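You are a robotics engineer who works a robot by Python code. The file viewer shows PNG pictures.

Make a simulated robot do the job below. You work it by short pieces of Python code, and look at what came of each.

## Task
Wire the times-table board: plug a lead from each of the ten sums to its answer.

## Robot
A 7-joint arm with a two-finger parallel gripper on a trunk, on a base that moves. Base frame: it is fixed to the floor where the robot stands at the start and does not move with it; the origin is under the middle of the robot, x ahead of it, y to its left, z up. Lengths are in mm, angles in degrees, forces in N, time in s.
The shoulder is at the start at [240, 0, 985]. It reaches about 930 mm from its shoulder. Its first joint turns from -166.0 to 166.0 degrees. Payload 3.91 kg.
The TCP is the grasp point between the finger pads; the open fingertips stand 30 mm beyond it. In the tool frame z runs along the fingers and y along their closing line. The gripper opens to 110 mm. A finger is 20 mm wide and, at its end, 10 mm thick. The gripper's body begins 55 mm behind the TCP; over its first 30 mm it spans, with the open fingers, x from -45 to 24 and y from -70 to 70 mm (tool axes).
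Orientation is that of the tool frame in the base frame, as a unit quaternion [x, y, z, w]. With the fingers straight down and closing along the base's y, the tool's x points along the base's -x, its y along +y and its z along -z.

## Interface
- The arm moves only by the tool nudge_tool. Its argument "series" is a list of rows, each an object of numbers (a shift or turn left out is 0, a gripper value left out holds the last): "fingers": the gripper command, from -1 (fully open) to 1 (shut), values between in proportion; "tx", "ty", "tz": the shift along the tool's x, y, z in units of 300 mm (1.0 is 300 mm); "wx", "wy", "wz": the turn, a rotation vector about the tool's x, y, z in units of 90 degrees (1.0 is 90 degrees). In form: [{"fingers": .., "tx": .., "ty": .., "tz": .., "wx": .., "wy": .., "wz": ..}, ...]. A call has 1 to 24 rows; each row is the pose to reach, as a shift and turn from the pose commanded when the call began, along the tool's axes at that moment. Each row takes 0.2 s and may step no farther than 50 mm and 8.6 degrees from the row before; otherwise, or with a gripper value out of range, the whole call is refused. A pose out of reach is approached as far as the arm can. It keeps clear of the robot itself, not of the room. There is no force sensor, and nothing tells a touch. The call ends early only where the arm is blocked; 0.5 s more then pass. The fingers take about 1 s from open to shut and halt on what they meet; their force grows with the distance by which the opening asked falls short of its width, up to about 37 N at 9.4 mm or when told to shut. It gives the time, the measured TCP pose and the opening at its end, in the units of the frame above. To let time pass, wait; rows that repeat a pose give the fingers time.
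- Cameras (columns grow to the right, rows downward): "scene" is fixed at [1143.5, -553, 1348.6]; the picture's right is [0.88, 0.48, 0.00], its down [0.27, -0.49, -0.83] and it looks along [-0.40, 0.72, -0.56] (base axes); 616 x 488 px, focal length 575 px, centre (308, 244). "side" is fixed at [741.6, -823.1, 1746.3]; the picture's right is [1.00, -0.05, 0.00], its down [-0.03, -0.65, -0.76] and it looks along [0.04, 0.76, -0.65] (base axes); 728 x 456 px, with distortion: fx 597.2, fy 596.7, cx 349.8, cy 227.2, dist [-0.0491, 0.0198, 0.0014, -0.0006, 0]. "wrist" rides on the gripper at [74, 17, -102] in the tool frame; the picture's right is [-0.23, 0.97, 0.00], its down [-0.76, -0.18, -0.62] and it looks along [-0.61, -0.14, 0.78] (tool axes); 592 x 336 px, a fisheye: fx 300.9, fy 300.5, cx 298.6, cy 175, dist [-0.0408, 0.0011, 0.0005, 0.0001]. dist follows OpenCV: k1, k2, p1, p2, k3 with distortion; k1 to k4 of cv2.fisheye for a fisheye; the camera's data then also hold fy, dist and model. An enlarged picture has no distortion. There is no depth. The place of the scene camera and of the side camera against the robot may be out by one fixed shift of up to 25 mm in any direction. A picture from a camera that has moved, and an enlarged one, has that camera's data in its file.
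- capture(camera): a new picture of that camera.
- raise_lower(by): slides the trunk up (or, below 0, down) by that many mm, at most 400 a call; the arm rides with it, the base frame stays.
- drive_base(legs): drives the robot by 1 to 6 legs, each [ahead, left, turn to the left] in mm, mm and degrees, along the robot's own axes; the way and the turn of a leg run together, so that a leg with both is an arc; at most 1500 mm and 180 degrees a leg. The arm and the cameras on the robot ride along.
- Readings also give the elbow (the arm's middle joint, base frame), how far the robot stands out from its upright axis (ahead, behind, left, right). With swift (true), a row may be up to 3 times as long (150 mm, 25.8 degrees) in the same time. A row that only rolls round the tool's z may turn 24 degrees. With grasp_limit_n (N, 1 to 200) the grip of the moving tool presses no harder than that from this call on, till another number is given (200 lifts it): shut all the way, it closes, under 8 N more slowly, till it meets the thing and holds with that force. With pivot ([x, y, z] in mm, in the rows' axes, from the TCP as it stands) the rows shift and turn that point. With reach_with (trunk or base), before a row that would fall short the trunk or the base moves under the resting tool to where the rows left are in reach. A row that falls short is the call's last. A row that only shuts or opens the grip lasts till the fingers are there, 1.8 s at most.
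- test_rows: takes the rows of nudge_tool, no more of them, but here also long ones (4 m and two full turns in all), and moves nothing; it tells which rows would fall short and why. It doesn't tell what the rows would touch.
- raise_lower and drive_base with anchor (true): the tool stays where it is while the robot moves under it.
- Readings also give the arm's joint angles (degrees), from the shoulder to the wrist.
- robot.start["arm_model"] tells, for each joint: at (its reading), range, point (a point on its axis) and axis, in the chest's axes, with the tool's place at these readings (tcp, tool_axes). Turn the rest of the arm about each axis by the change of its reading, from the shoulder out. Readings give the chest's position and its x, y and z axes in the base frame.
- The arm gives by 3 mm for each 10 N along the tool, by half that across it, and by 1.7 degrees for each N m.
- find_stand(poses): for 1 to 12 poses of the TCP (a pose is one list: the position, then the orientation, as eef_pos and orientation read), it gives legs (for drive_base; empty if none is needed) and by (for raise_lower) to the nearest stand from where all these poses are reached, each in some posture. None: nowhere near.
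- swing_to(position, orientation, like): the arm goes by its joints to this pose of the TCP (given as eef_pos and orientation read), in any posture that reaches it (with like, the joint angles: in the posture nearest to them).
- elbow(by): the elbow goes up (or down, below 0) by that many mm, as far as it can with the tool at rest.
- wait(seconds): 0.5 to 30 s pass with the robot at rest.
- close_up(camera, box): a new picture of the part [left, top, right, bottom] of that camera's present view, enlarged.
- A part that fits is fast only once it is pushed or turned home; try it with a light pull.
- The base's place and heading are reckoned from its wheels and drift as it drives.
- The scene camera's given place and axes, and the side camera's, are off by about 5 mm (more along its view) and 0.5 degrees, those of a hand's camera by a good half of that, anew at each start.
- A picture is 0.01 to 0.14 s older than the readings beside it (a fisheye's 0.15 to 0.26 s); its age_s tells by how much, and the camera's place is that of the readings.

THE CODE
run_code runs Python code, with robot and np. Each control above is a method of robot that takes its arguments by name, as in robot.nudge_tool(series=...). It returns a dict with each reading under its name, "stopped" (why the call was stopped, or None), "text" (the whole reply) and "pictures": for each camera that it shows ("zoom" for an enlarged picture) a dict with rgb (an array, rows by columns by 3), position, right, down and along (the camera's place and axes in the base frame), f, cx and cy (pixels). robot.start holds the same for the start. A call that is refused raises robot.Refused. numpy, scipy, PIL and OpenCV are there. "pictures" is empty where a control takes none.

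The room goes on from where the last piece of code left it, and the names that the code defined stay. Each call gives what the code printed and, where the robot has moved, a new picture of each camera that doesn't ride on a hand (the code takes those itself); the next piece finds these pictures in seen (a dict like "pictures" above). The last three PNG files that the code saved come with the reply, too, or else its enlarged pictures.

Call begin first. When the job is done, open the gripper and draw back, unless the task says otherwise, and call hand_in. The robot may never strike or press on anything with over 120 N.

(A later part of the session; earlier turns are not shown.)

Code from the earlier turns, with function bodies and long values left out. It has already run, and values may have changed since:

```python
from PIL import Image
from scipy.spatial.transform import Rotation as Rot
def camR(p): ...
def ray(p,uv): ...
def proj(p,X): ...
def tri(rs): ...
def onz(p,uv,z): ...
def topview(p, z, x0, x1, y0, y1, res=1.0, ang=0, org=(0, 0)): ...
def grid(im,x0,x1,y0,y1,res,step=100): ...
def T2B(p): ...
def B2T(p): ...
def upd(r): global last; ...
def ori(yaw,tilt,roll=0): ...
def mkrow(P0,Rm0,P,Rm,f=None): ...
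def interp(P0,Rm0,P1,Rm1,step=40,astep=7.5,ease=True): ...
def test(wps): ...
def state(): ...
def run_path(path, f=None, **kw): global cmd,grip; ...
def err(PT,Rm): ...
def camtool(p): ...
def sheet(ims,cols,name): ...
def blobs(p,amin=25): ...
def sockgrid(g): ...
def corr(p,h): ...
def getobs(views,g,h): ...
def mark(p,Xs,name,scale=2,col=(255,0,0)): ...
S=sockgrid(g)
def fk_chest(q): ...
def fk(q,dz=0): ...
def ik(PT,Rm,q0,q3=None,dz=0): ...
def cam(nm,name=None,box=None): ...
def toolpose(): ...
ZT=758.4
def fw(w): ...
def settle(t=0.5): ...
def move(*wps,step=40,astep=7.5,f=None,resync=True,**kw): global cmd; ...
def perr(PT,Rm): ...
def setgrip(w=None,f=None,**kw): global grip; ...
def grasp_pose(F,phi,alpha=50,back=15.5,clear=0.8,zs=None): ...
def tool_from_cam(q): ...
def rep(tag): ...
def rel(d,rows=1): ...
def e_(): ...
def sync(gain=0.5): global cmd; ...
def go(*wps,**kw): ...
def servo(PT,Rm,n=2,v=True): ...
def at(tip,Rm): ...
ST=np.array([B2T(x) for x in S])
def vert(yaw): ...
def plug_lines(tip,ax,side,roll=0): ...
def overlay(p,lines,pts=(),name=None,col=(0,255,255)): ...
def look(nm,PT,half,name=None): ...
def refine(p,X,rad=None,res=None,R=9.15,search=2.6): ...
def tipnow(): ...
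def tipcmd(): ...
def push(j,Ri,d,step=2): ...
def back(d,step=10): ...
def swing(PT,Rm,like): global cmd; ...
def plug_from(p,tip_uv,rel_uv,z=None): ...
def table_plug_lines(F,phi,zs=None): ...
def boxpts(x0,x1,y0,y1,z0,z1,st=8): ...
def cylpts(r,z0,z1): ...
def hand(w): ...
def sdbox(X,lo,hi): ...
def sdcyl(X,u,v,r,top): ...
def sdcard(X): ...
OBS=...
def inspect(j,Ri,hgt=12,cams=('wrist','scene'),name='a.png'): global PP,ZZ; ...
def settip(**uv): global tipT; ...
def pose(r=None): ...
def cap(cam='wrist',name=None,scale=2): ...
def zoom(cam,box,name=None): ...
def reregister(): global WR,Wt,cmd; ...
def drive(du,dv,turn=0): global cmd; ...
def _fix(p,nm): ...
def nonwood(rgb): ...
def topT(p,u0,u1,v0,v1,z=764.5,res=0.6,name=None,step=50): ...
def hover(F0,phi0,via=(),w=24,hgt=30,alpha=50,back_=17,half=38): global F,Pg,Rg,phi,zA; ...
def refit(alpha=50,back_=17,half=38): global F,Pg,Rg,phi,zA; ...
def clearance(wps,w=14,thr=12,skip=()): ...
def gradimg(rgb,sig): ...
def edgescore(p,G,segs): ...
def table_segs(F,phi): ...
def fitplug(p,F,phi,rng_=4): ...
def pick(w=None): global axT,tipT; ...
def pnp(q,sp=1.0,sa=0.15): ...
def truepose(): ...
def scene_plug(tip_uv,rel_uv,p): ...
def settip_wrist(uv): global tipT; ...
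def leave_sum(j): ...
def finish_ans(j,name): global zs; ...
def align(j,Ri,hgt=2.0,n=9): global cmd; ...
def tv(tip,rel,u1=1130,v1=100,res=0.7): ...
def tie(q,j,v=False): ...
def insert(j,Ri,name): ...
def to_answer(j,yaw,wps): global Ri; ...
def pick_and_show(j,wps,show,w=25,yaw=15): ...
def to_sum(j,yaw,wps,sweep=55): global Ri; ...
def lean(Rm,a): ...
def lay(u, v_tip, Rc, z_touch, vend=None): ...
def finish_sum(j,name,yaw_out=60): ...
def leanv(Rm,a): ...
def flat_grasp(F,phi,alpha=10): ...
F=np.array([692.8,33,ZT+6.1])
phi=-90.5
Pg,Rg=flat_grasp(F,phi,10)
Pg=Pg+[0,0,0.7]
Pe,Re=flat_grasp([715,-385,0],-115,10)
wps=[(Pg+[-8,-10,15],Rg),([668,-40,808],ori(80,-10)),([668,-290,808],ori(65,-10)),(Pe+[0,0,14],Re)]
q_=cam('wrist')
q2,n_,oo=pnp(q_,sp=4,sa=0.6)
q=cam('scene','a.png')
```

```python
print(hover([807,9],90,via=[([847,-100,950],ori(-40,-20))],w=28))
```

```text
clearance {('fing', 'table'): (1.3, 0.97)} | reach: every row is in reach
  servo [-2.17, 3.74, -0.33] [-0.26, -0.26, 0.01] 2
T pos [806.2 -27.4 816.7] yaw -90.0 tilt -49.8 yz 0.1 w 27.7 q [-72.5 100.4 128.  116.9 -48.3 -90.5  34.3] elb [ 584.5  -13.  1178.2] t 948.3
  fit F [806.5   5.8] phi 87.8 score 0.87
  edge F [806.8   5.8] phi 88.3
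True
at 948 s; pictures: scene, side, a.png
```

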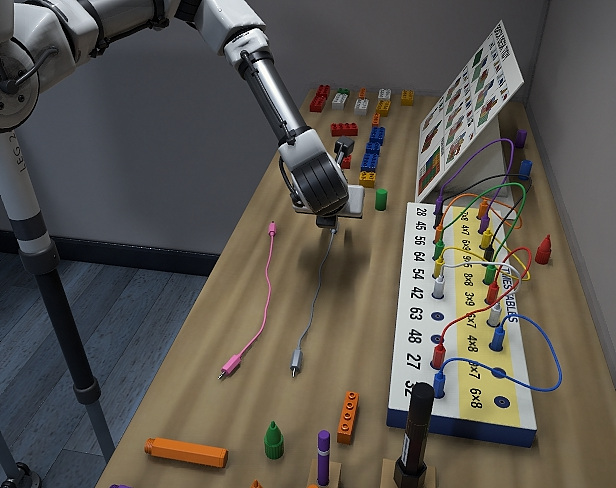

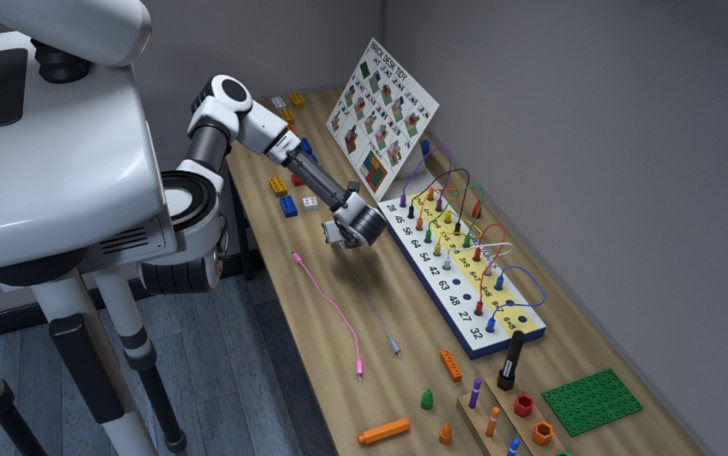

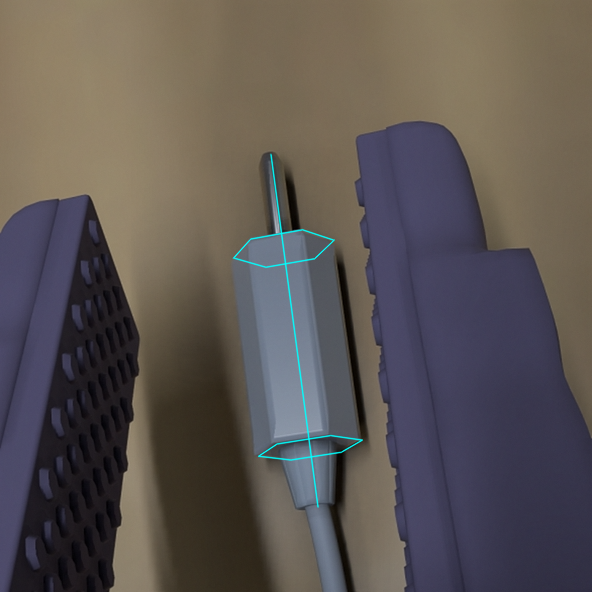

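```python
go((Pg+[0,0,20],Rg),step=8); settle(); sync(0.5); pick(25); Image.open('a.png').save('c.png')
to_answer(6,-25,[at([807,-5,835],ori(-88,-30)),at([850,-40,865],ori(-68,10)),at([895,-150,870],vert(-35))])
```

```text
picked w 12.6 pose err [ 0.6  1.  -0.2] 1 shift 0.6 tipT [14.   0.6 49.9] ax [0.643, -0.004, 0.766]
  clearance {('fing', 'board'): (3.8, 0.97), ('fing', 'plug5'): (14.4, 0.97)} | reach: every row is in reach
T pos [ 968.5 -250.9  856.7] yaw -25.1 tilt 39.5 yz 0.0 w 12.6 q [-79.2  80.1 102.2 114.4 -64.9 -44.7 -17.2] elb [ 552.    -4.1 1066.2] t 964.3
   wrist pred tip [288.5, 238.8] px/mm 8.6
   scene pred tip [299.0, 308.7] px/mm 7.2
  pred tip rel [-0.46, -0.34, 15.48] 7
at 964 s; pictures: scene, side, c.png, a.png, b.png
```

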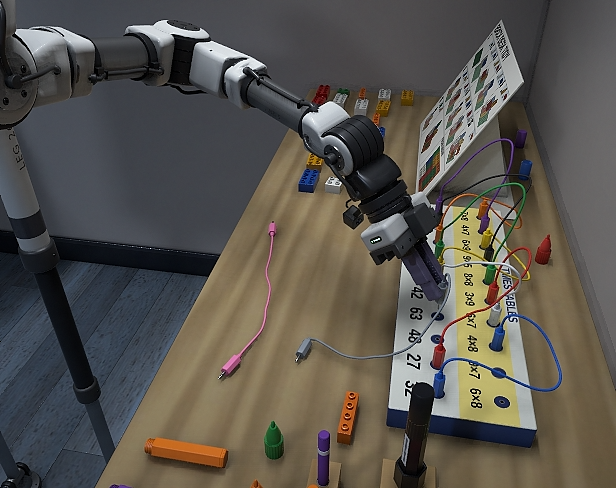

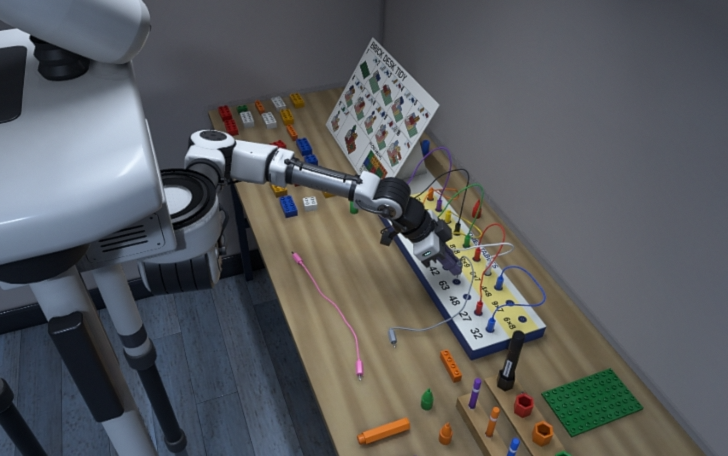

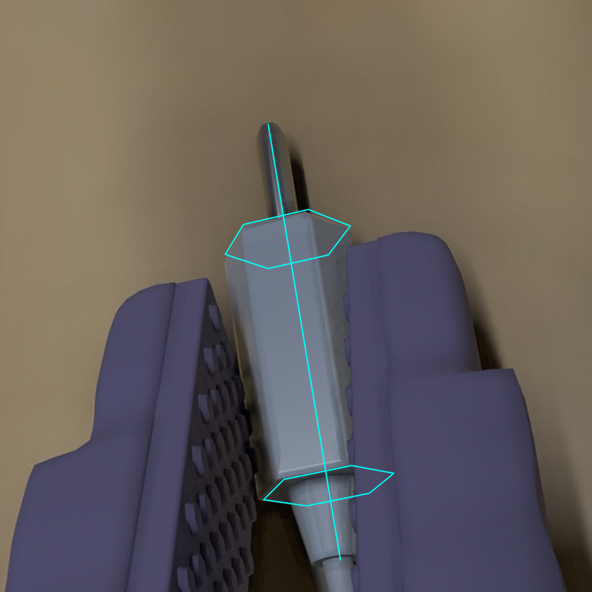

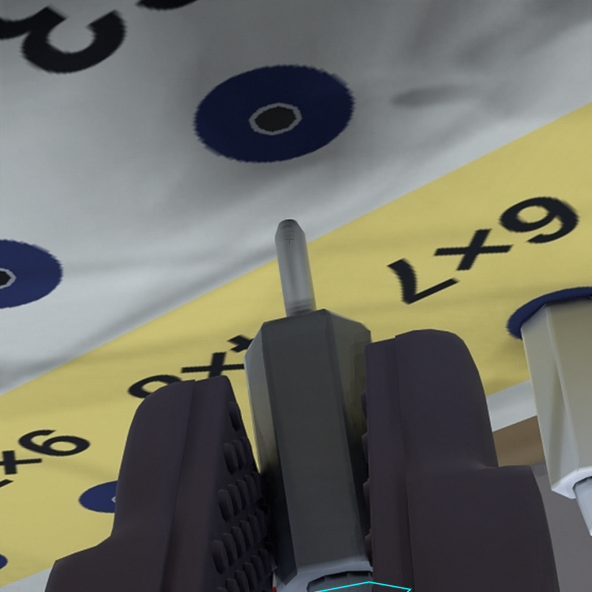

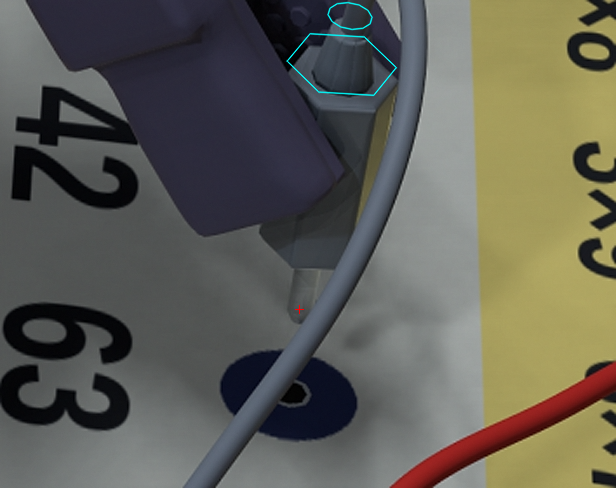

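```python
settip(wrist=(288,223),scene=(300,319))
finish_ans(6,'grey')
```

```text
tipT [14.   0.6 49.9] -> [15.1  0.9 51.5] [0.09, 0.09]
  align [0.23, -0.98, 0.8] 6
  align [0.03, 0.09, 0.84] 6
  push 3.5 tip [-0.15, -0.05, -1.64] lag 1.9 6 w 12.6
  push 7.5 tip [0.26, 0.06, -3.87] lag 3.6 6 w 12.6
  push 12 tip [0.07, 0.19, -7.32] lag 4.7 6 w 12.6
  push 16 tip [0.09, 0.19, -9.28] lag 6.7 5 w 12.6
  push 18.5 tip [0.08, 0.23, -13.16] lag 5.3 5 w 12.6
  push 20 tip [0.13, 0.22, -13.71] lag 6.3 5 w 12.6
  push 21.5 tip [0.12, 0.21, -13.73] lag 7.8 5 w 12.6
  push 15 tip [0.06, 0.24, -13.71] lag 1.3 6 w 12.6
  push 11.9 tip [0.02, 0.26, -13.69] lag -1.8 6 w 12.6
  pull moved 0.04
seated True
T pos [ 828.  -208.4  962.5] yaw 9.9 tilt 9.7 yz 0.1 w 23.7 q [-85.9 101.1  89.5 128.8 -90.9 -77.8 -53.7] elb [ 507.3    5.4 1198.3] t 984.4
at 984 s; pictures: scene, side, a.png, b.png
```

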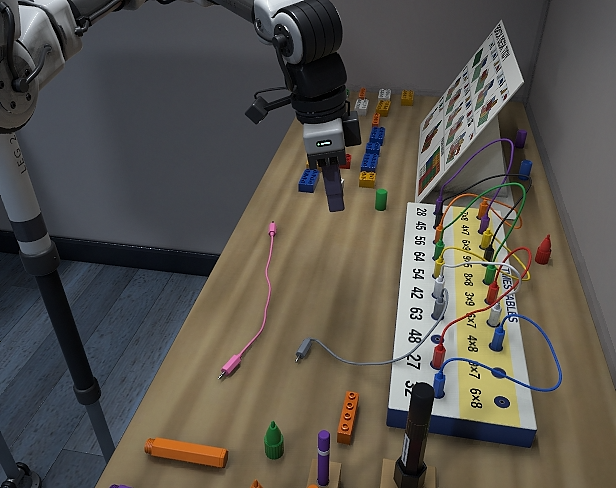

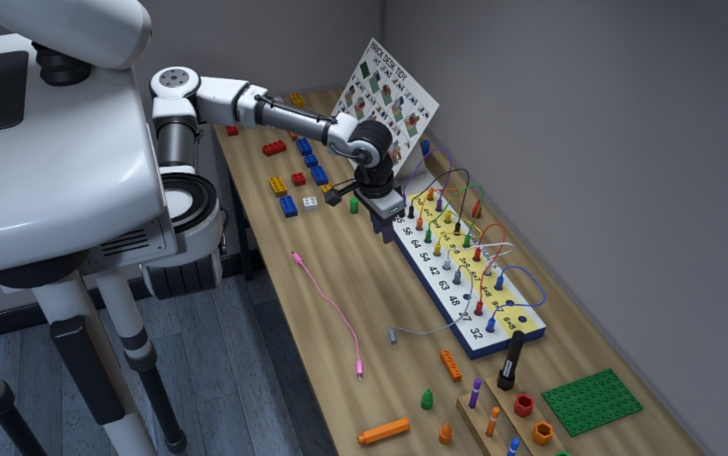

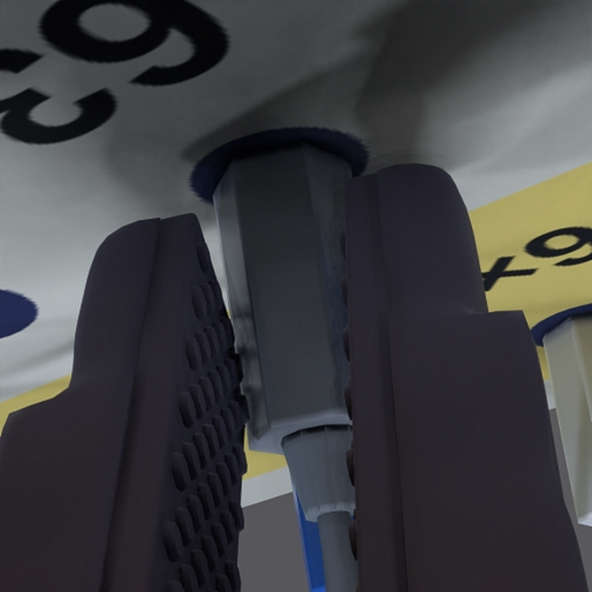

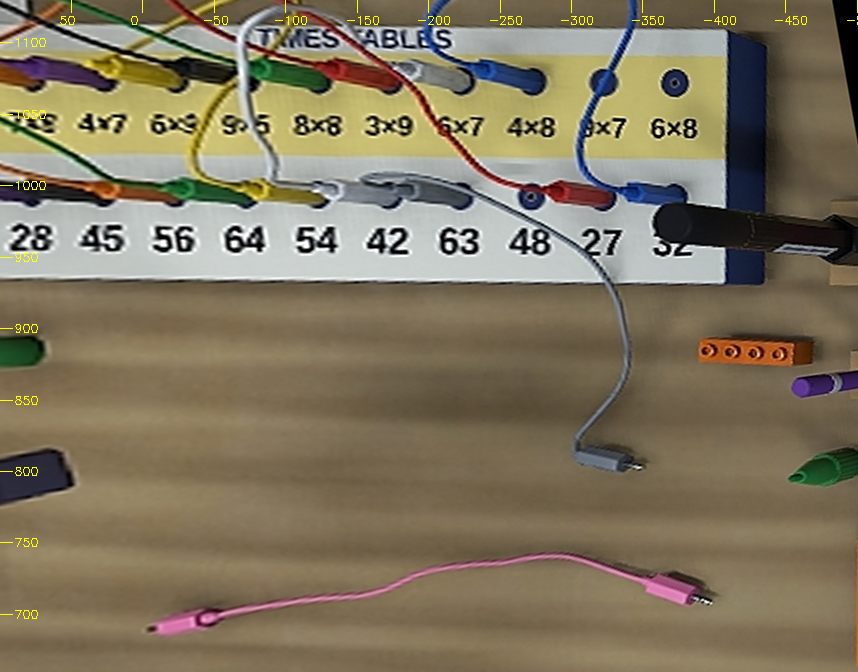

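```python
F0,ph0=tv((645,467),(576,455))
look('scene',[815,-320,765],70,'a.png'); look('side',[815,-320,765],70,'b.png'); look('wrist',[830,-320,765],90,'c.png')
```

```text
tv [ 805.5 -337.7] -99.9 49.0
at 984 s; pictures: a.png, b.png, c.png
```

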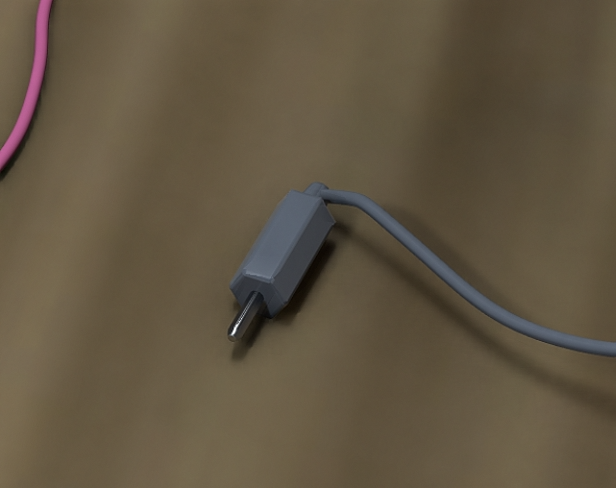

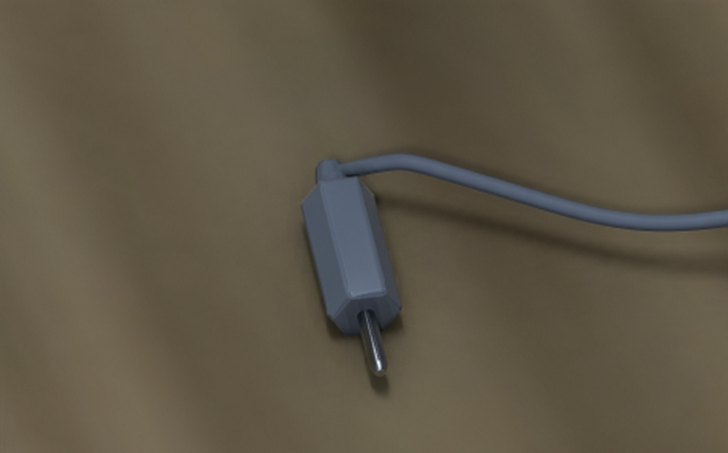

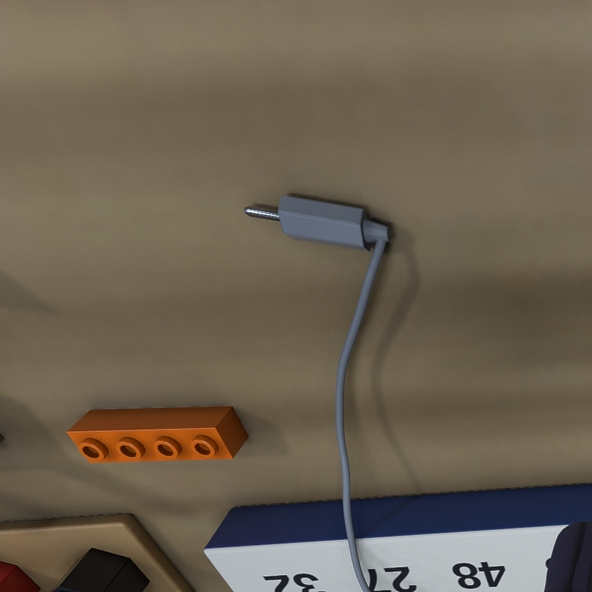

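```python
print(hover(F0,ph0,via=[([815,-260,930],ori(30,-25))],w=26))
```

```text
clearance {('fing', 'table'): (1.3, 0.96)} | reach: every row is in reach
  servo [-0.54, 1.13, -1.0] [0.19, 0.07, 0.28] 1
T pos [ 811.2 -306.3  817.6] yaw 80.3 tilt -49.8 yz 0.1 w 25.7 q [ -83.2   77.7  108.9  109.1 -123.4  -66.2  -92.8] elb [ 524.1   -2.9 1045.4] t 989.2
  fit F [ 804.9 -339. ] phi -102.8 score 0.91
  edge F [ 805. -339.] phi -102.3
True
at 989 s; pictures: scene, side, a.png
```

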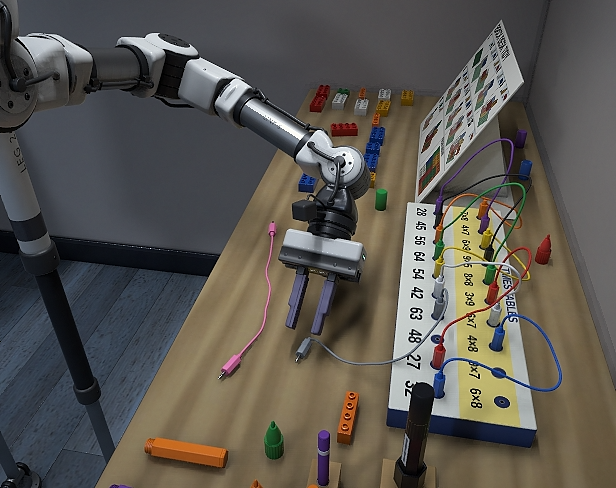

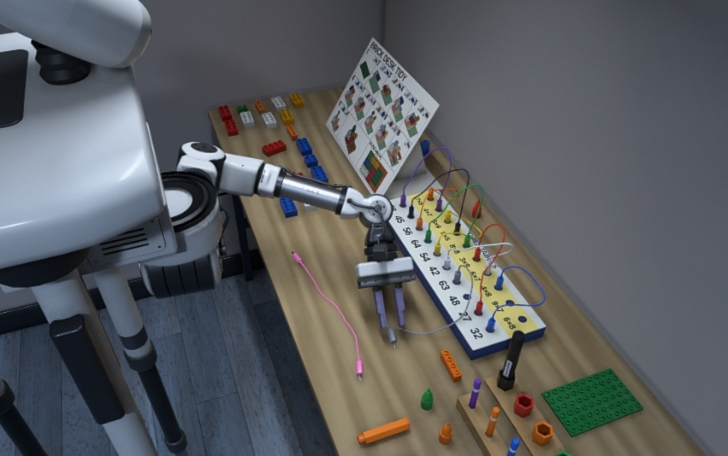

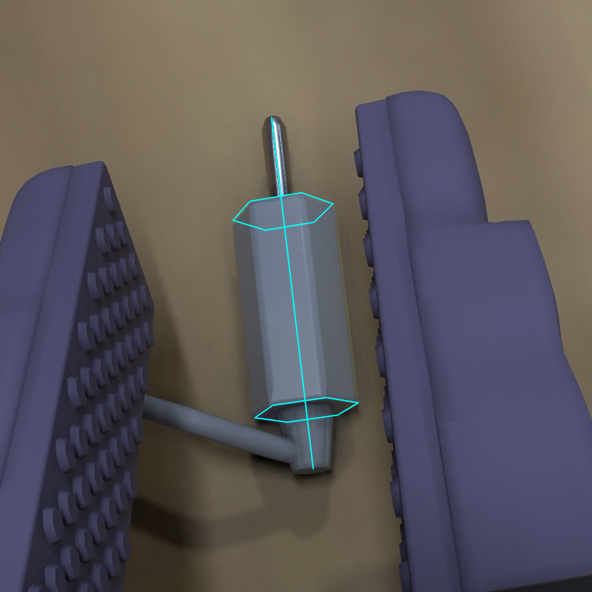

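```python
d=np.array([np.cos(np.radians(phi)),np.sin(np.radians(phi)),0])
go((Pg+[0,0,20]+6*d,Rg),step=8); settle(); sync(0.5)
go((Pg+[0,0,3]+6*d,Rg),step=5); go((Pg+[0,0,2],Rg),step=3); settle()
z=look('wrist',F-12*d,34); L=table_plug_lines(F,phi); overlay(z,[L[0],L[1],L[5]],name='a.png'); look('scene',F-15*d+[0,0,8],45,'b.png');look('side',F-15*d+[0,0,8],55,'c.png')
```

```text
at 993 s; pictures: scene, side, a.png, b.png, c.png
```

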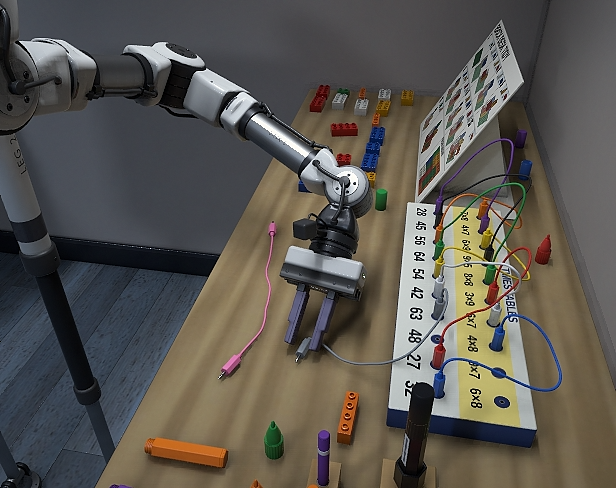

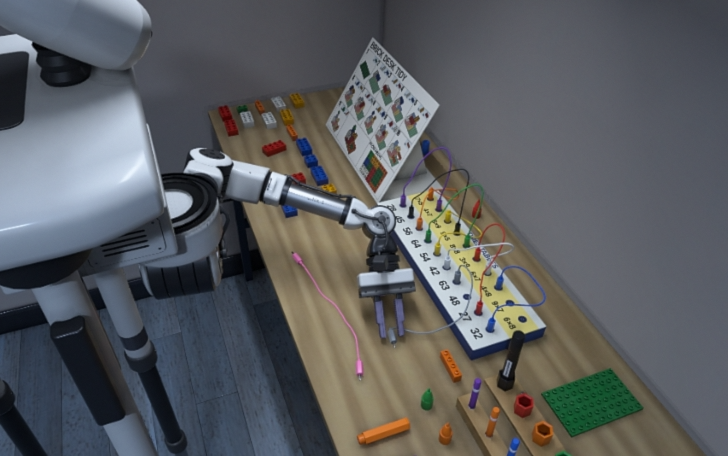

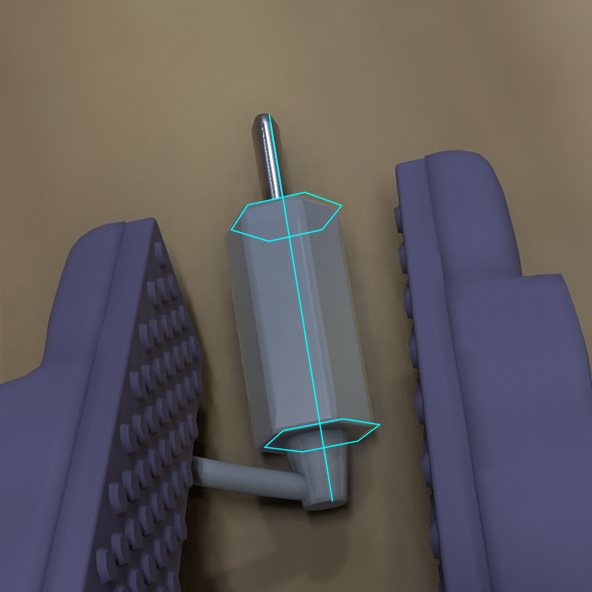

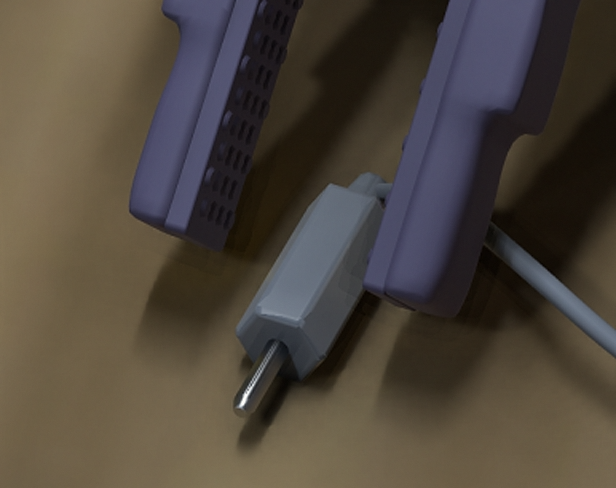

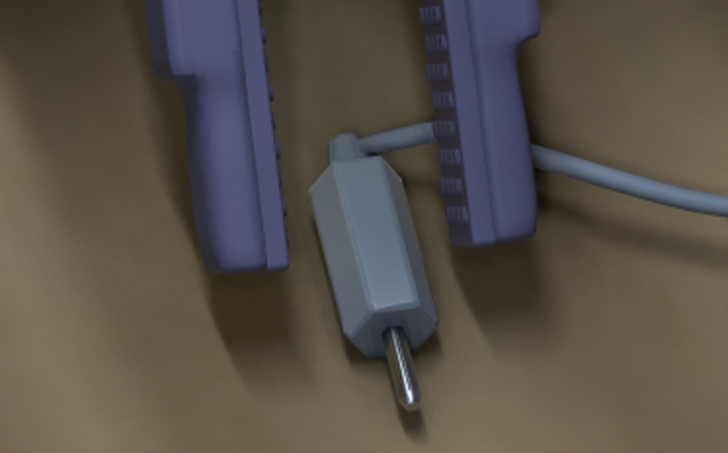

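```python
pick(); Image.open('a.png').save('c.png')
Rm_=vert(10)
wps=[at(F+14*d+[0,0,25],Rg),at([815,-335,850],ori(50,-25)),at([860,-325,865],ori(20,10)),at([925,-310,850],Rm_)]
if clearance(wps,thr=15,skip=('table',)):
    go(wps[0],step=10); go(*wps[1:],step=25,astep=6); settle(); sync(0.8); state(); inspect(7,Rm_)
```

```text
picked w 13.0 pose err [ 0.6 -0.4  1.2] 1 shift -1.0 tipT [12.4  0.7 50.1] ax [0.643, 0.002, 0.766]
  clearance {} | reach: every row is in reach
T pos [ 900.8 -318.2  897.2] yaw 9.8 tilt 39.9 yz -0.1 w 13.0 q [-65.3 102.5 109.7 136.2 -41.  -66.3 -97.5] elb [ 625.   -38.2 1198.5] t 1002.6
   wrist pred tip [290.0, 236.1] px/mm 8.7
   scene pred tip [307.8, 301.2] px/mm 7.3
  pred tip rel [-64.95, -7.69, 56.38] 7
at 1003 s; pictures: scene, side, c.png, a.png, b.png
```

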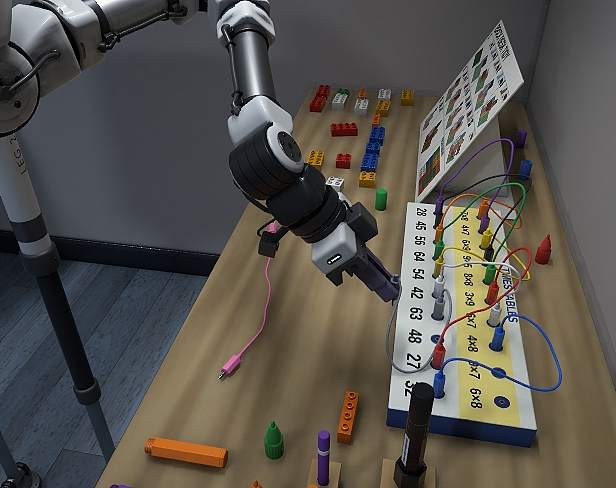

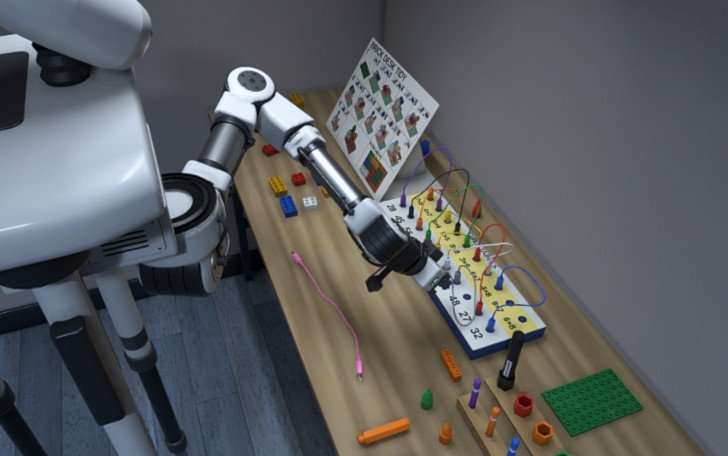

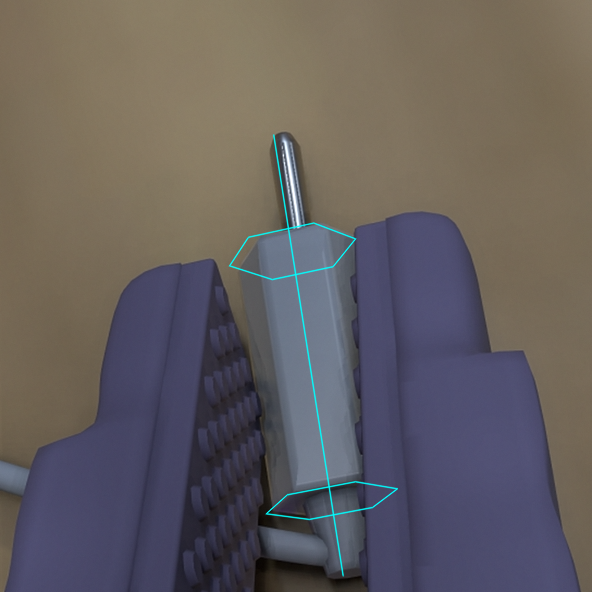

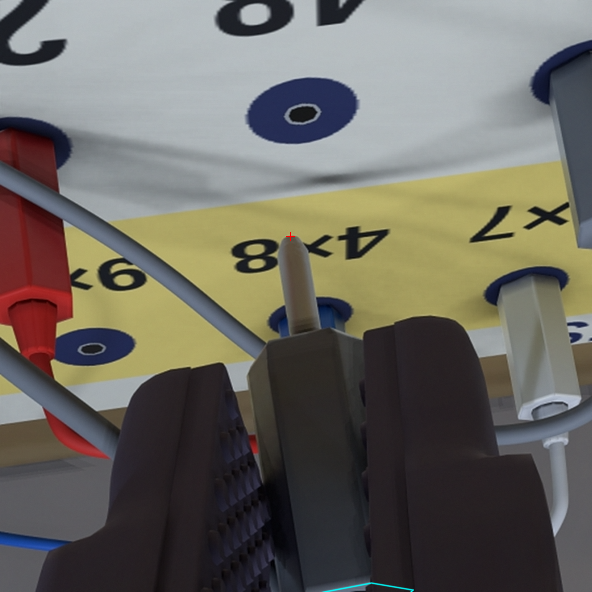

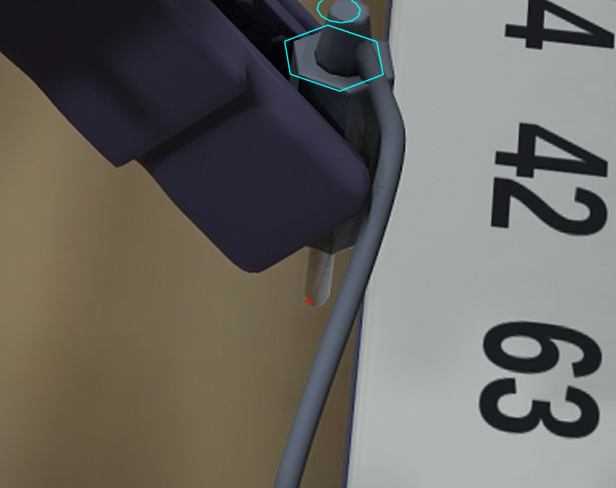

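```python
settip(wrist=(292,237),scene=(316,303))
wps=[at([850,-305,860],ori(10,10)),at([770,-295,835],ori(8,-20)),at([705,-288,820],ori(5,-30))]
if clearance(wps,thr=15):
    go(*wps,step=20,astep=6); settle(); state()
look('scene',[850,-290,820],170,'a.png'); look('side',[760,-285,835],90,'b.png'); cam('wrist','c.png')
```

```text
tipT [12.4  0.6 50.1] -> [11.8  0.7 51.2] [0.04, 0.04]
  clearance {} | reach: every row is in reach
T pos [ 741.3 -286.9  857.8] yaw 5.3 tilt -30.1 yz 0.0 w 13.0 q [ -67.1   98.9  110.3  121.2 -112.6  -85.5  -52.4] elb [ 615.9  -28.2 1175.1] t 1006.9
at 1007 s; pictures: scene, side, a.png, b.png, c.png
```

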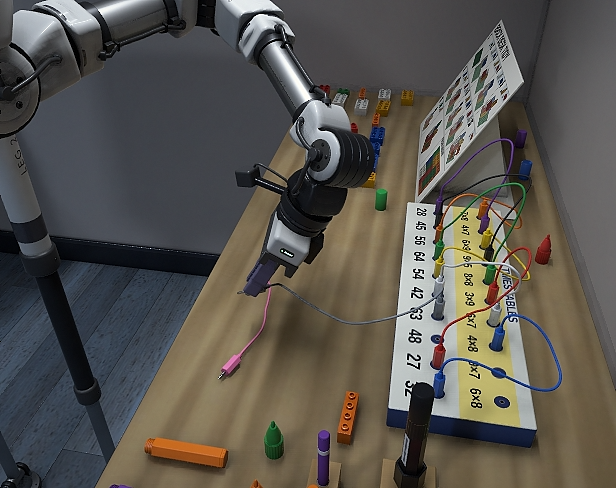

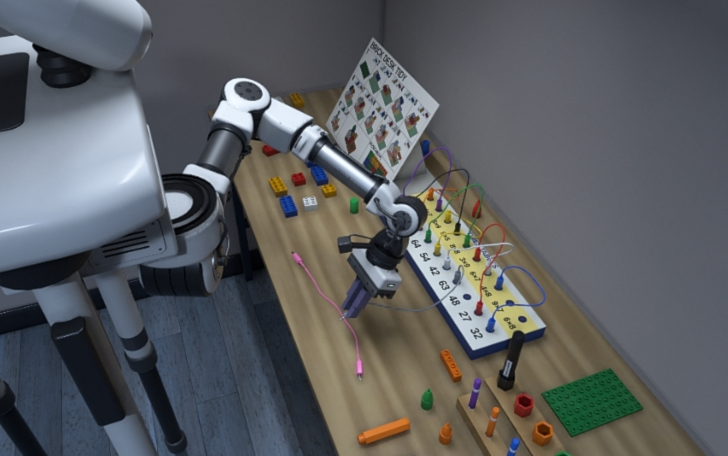

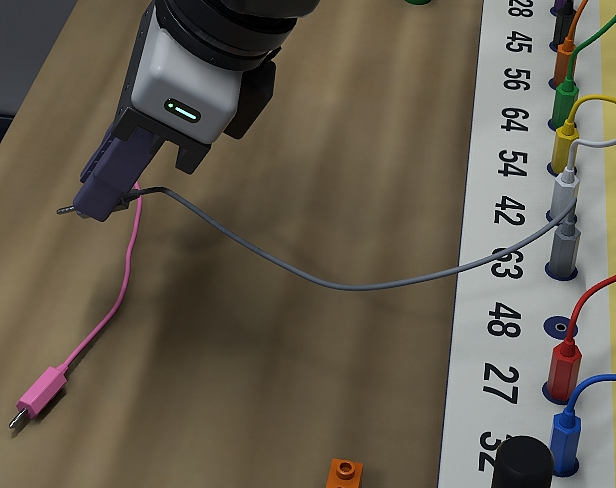

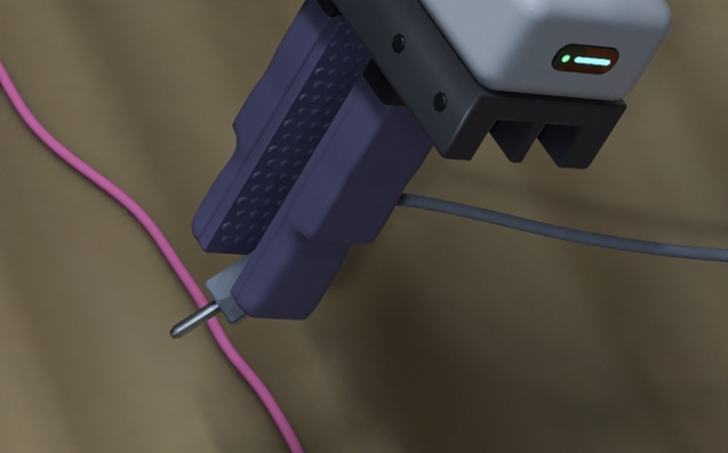

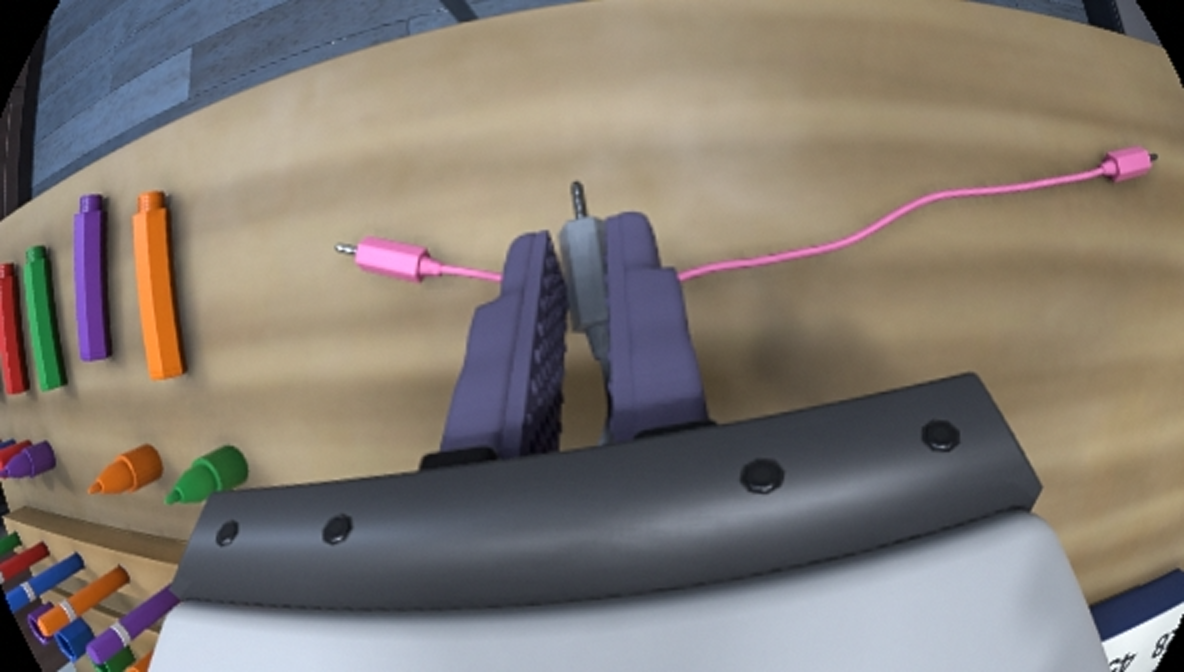

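```python
Rm_=vert(10)
wps=[at([770,-295,850],ori(8,-15)),at([850,-305,875],ori(10,15)),at([925,-310,865],Rm_)]
if clearance(wps,thr=15):
    go(*wps,step=20,astep=5); settle(); sync(0.8); state(); inspect(7,Rm_)
look('side',[1000,-320,850],150,'c.png')
```

```text
clearance {} | reach: every row is in reach
T pos [ 901.8 -316.2  912.2] yaw 10.3 tilt 39.9 yz -0.0 w 13.0 q [-66.4 102.4 107.1 136.4 -43.3 -67.4 -95.6] elb [ 619.6  -33.1 1198.6] t 1010.9
   wrist pred tip [289.6, 233.4] px/mm 8.7
   scene pred tip [308.5, 306.3] px/mm 7.3
  pred tip rel [-62.91, -5.45, 70.63] 7
at 1011 s; pictures: scene, side, a.png, b.png, c.png
```

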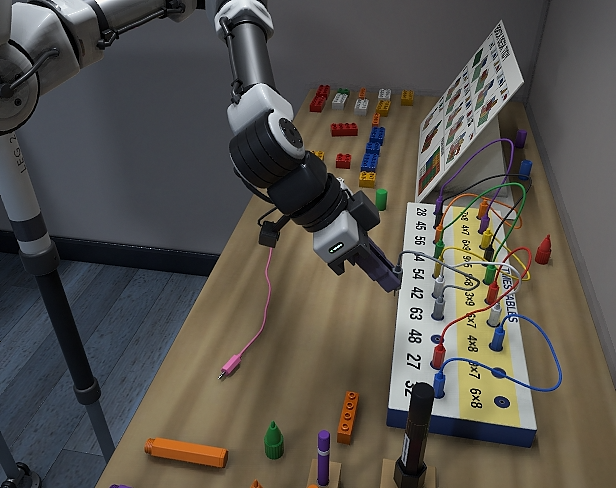

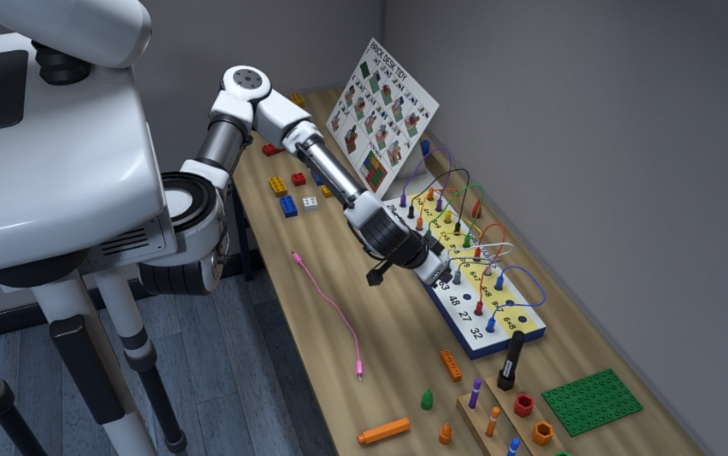

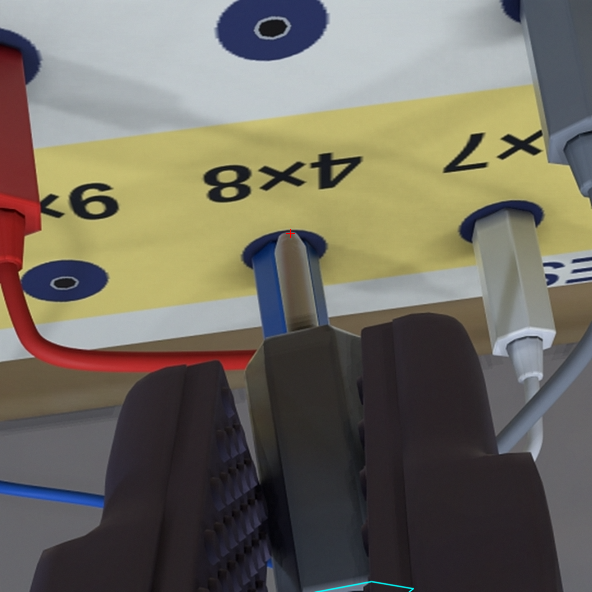

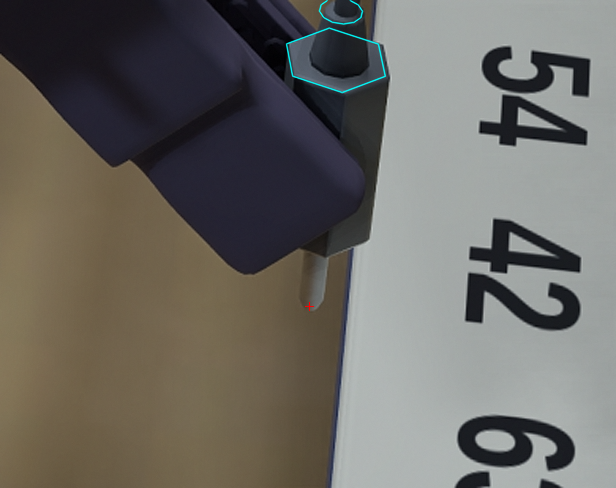

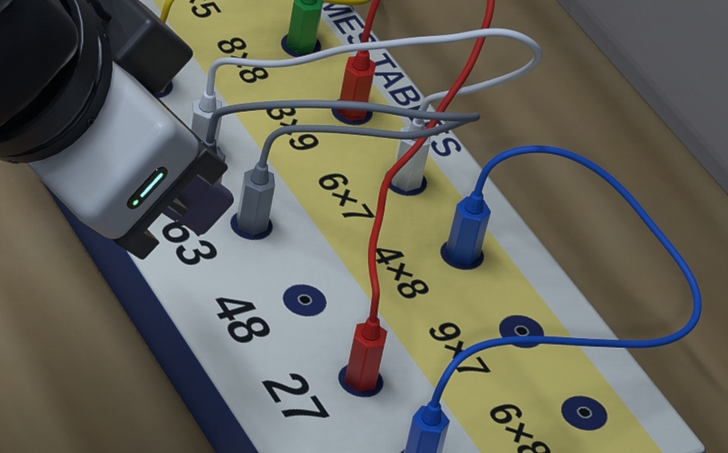

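```python
settip(wrist=(290.5,234),scene=(311,306))
to_sum(18,90,[at([950,-315,945],vert(25)),at([1020,-330,965],vert(60)),at([1065,-345,940],vert(90))],sweep=4)
```

```text
tipT [11.8  0.7 51.2] -> [11.6  0.7 51.4] [0.04, 0.04]
  clearance {('fing', 'board'): (2.9, 0.97)} | reach: every row is in reach
T pos [1064.  -377.8  846.4] yaw 90.1 tilt 40.2 yz 0.1 w 13.0 q [ -14.3   91.2  114.1   62.4  -75.8  -99.5 -138.5] elb [ 804.  -287.1 1125.2] t 1018.9
   wrist pred tip [290.0, 234.7] px/mm 8.7
  pred tip rel [0.19, 0.18, 5.92] 4
at 1019 s; pictures: scene, side, b.png, a.png, c.png
```

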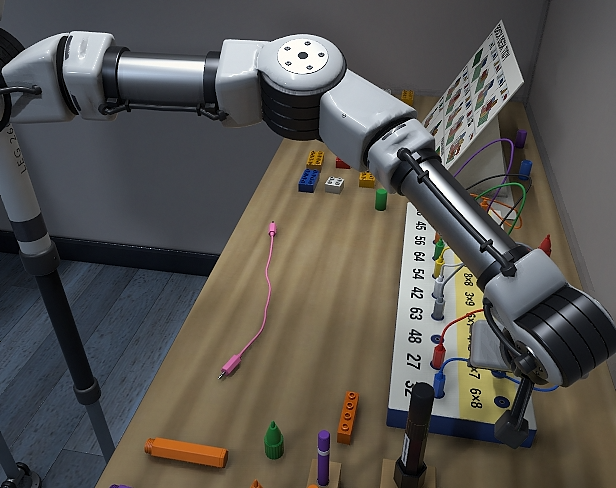

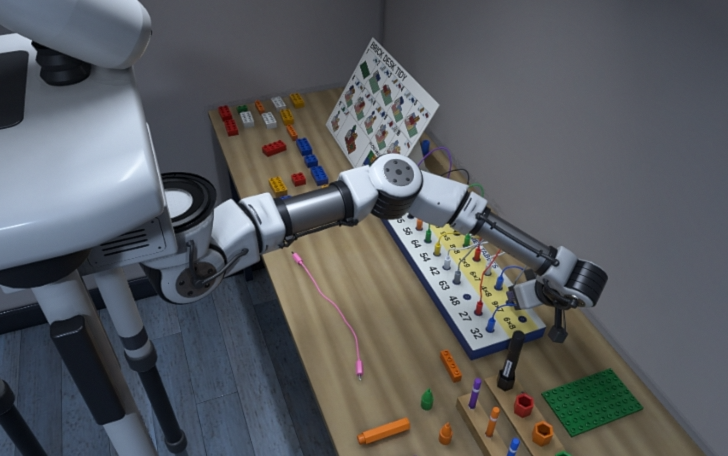

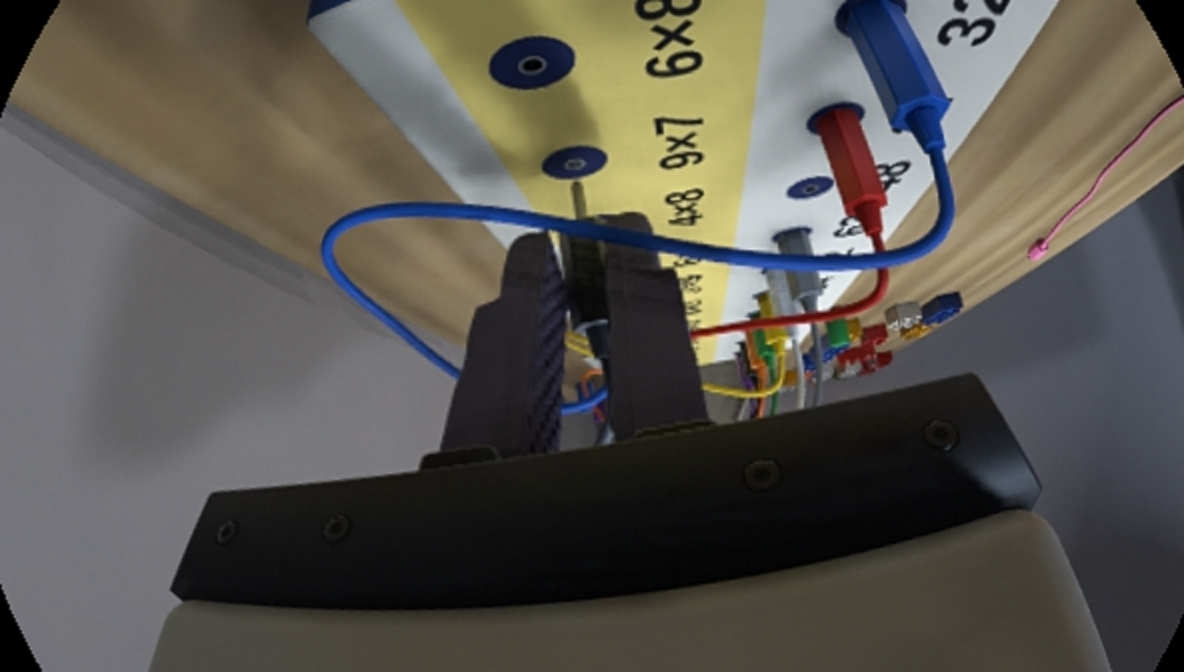

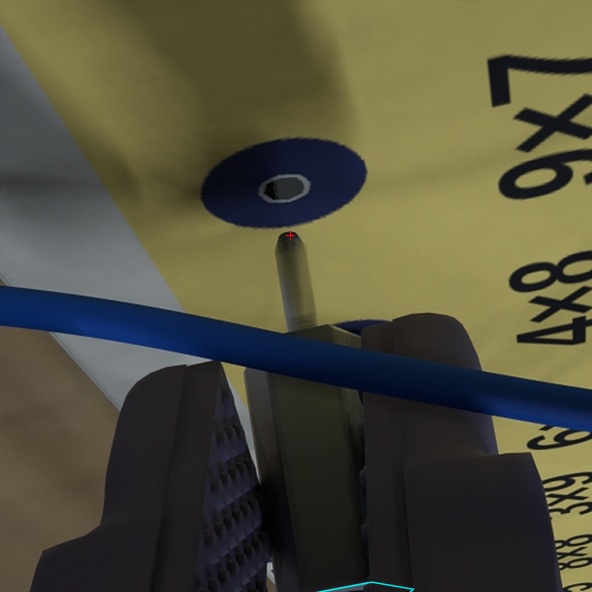

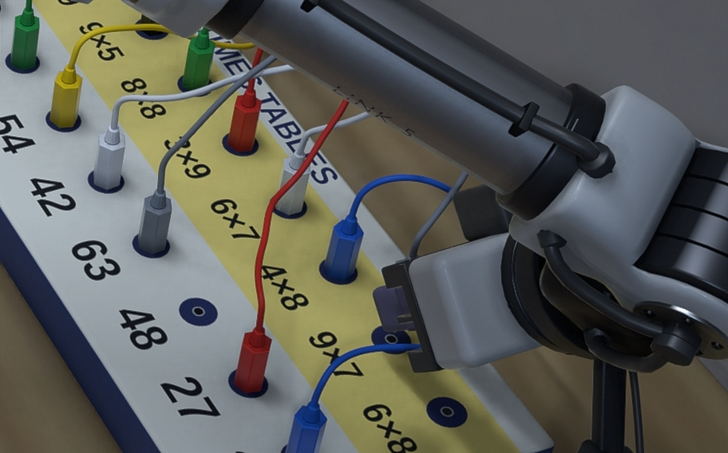

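```python
finish_sum(18,'grey')
```

```text
align [-0.64, -0.74, 0.59] 5
  align [0.11, 0.46, 0.59] 5
  push 3.5 tip [-0.23, 0.3, -2.71] lag 0.8 5 w 13.0
  push 7.5 tip [-0.18, 0.25, -6.1] lag 1.4 5 w 13.0
  push 12 tip [-0.23, 0.34, -8.52] lag 3.5 5 w 13.0
  push 16 tip [-0.06, 0.38, -12.89] lag 3.1 5 w 13.0
  push 18.5 tip [-0.06, 0.31, -13.79] lag 4.7 4 w 13.0
  push 20 tip [-0.07, 0.38, -13.84] lag 6.2 4 w 13.0
  push 15 tip [-0.09, 0.34, -13.83] lag 1.2 4 w 13.0
  push 12.0 tip [-0.11, 0.24, -13.72] lag -1.7 4 w 13.0
  pull moved 0.12
seated True
  clearance {} | reach: every row is in reach
T pos [ 848.4 -329.8 1010.2] yaw 14.9 tilt 5.1 yz -0.2 w 23.9 q [-66.3 101.7  82.2 125.  -99.2 -88.  -74.6] elb [ 621.8  -38.  1207.3] t 1040.1
at 1040 s; pictures: scene, side, a.png, b.png
```

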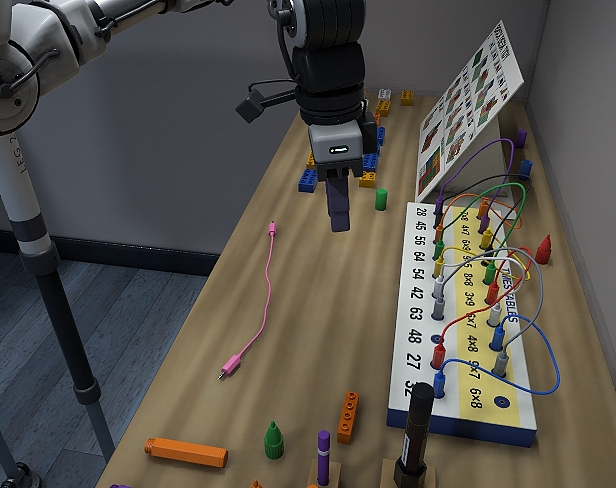

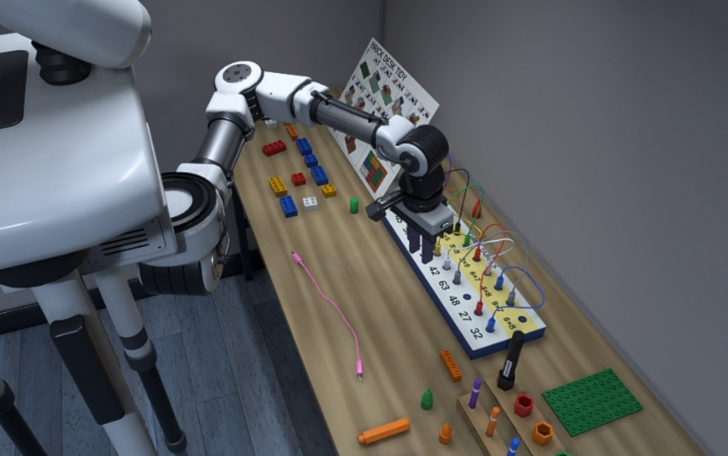

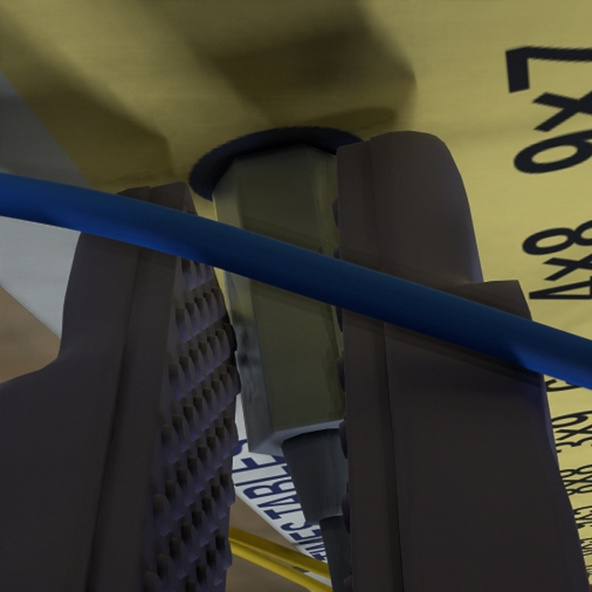

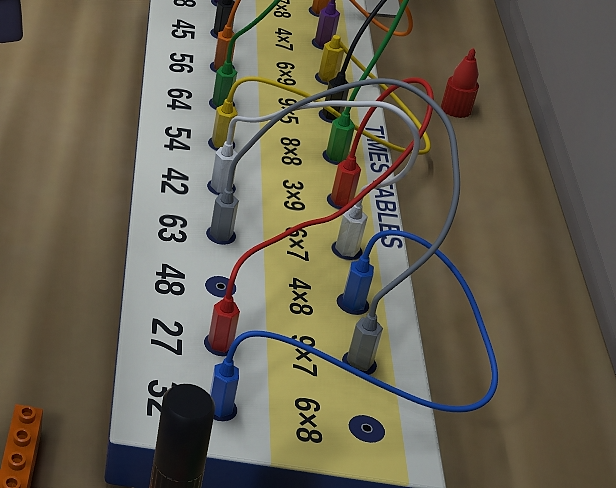

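```python
print(hover([692,-17],102,via=[([760,-130,950],ori(-35,-20))],w=28))
```

```text
clearance {('fing', 'table'): (1.3, 0.97)} | reach: every row is in reach
  servo [0.24, -1.18, -1.31] [-0.04, -0.1, -0.02] 0
T pos [699.2 -50.2 818. ] yaw -78.1 tilt -49.9 yz 0.0 w 27.7 q [-79.3 101.3 130.4 130.  -51.9 -98.9  19.5] elb [ 540.3   -1.6 1181. ] t 1045.3
  fit F [693.5 -22.1] phi 101.3 score 0.89
  edge F [693.5 -22.1] phi 101.3
True
at 1045 s; pictures: scene, side, a.png
```

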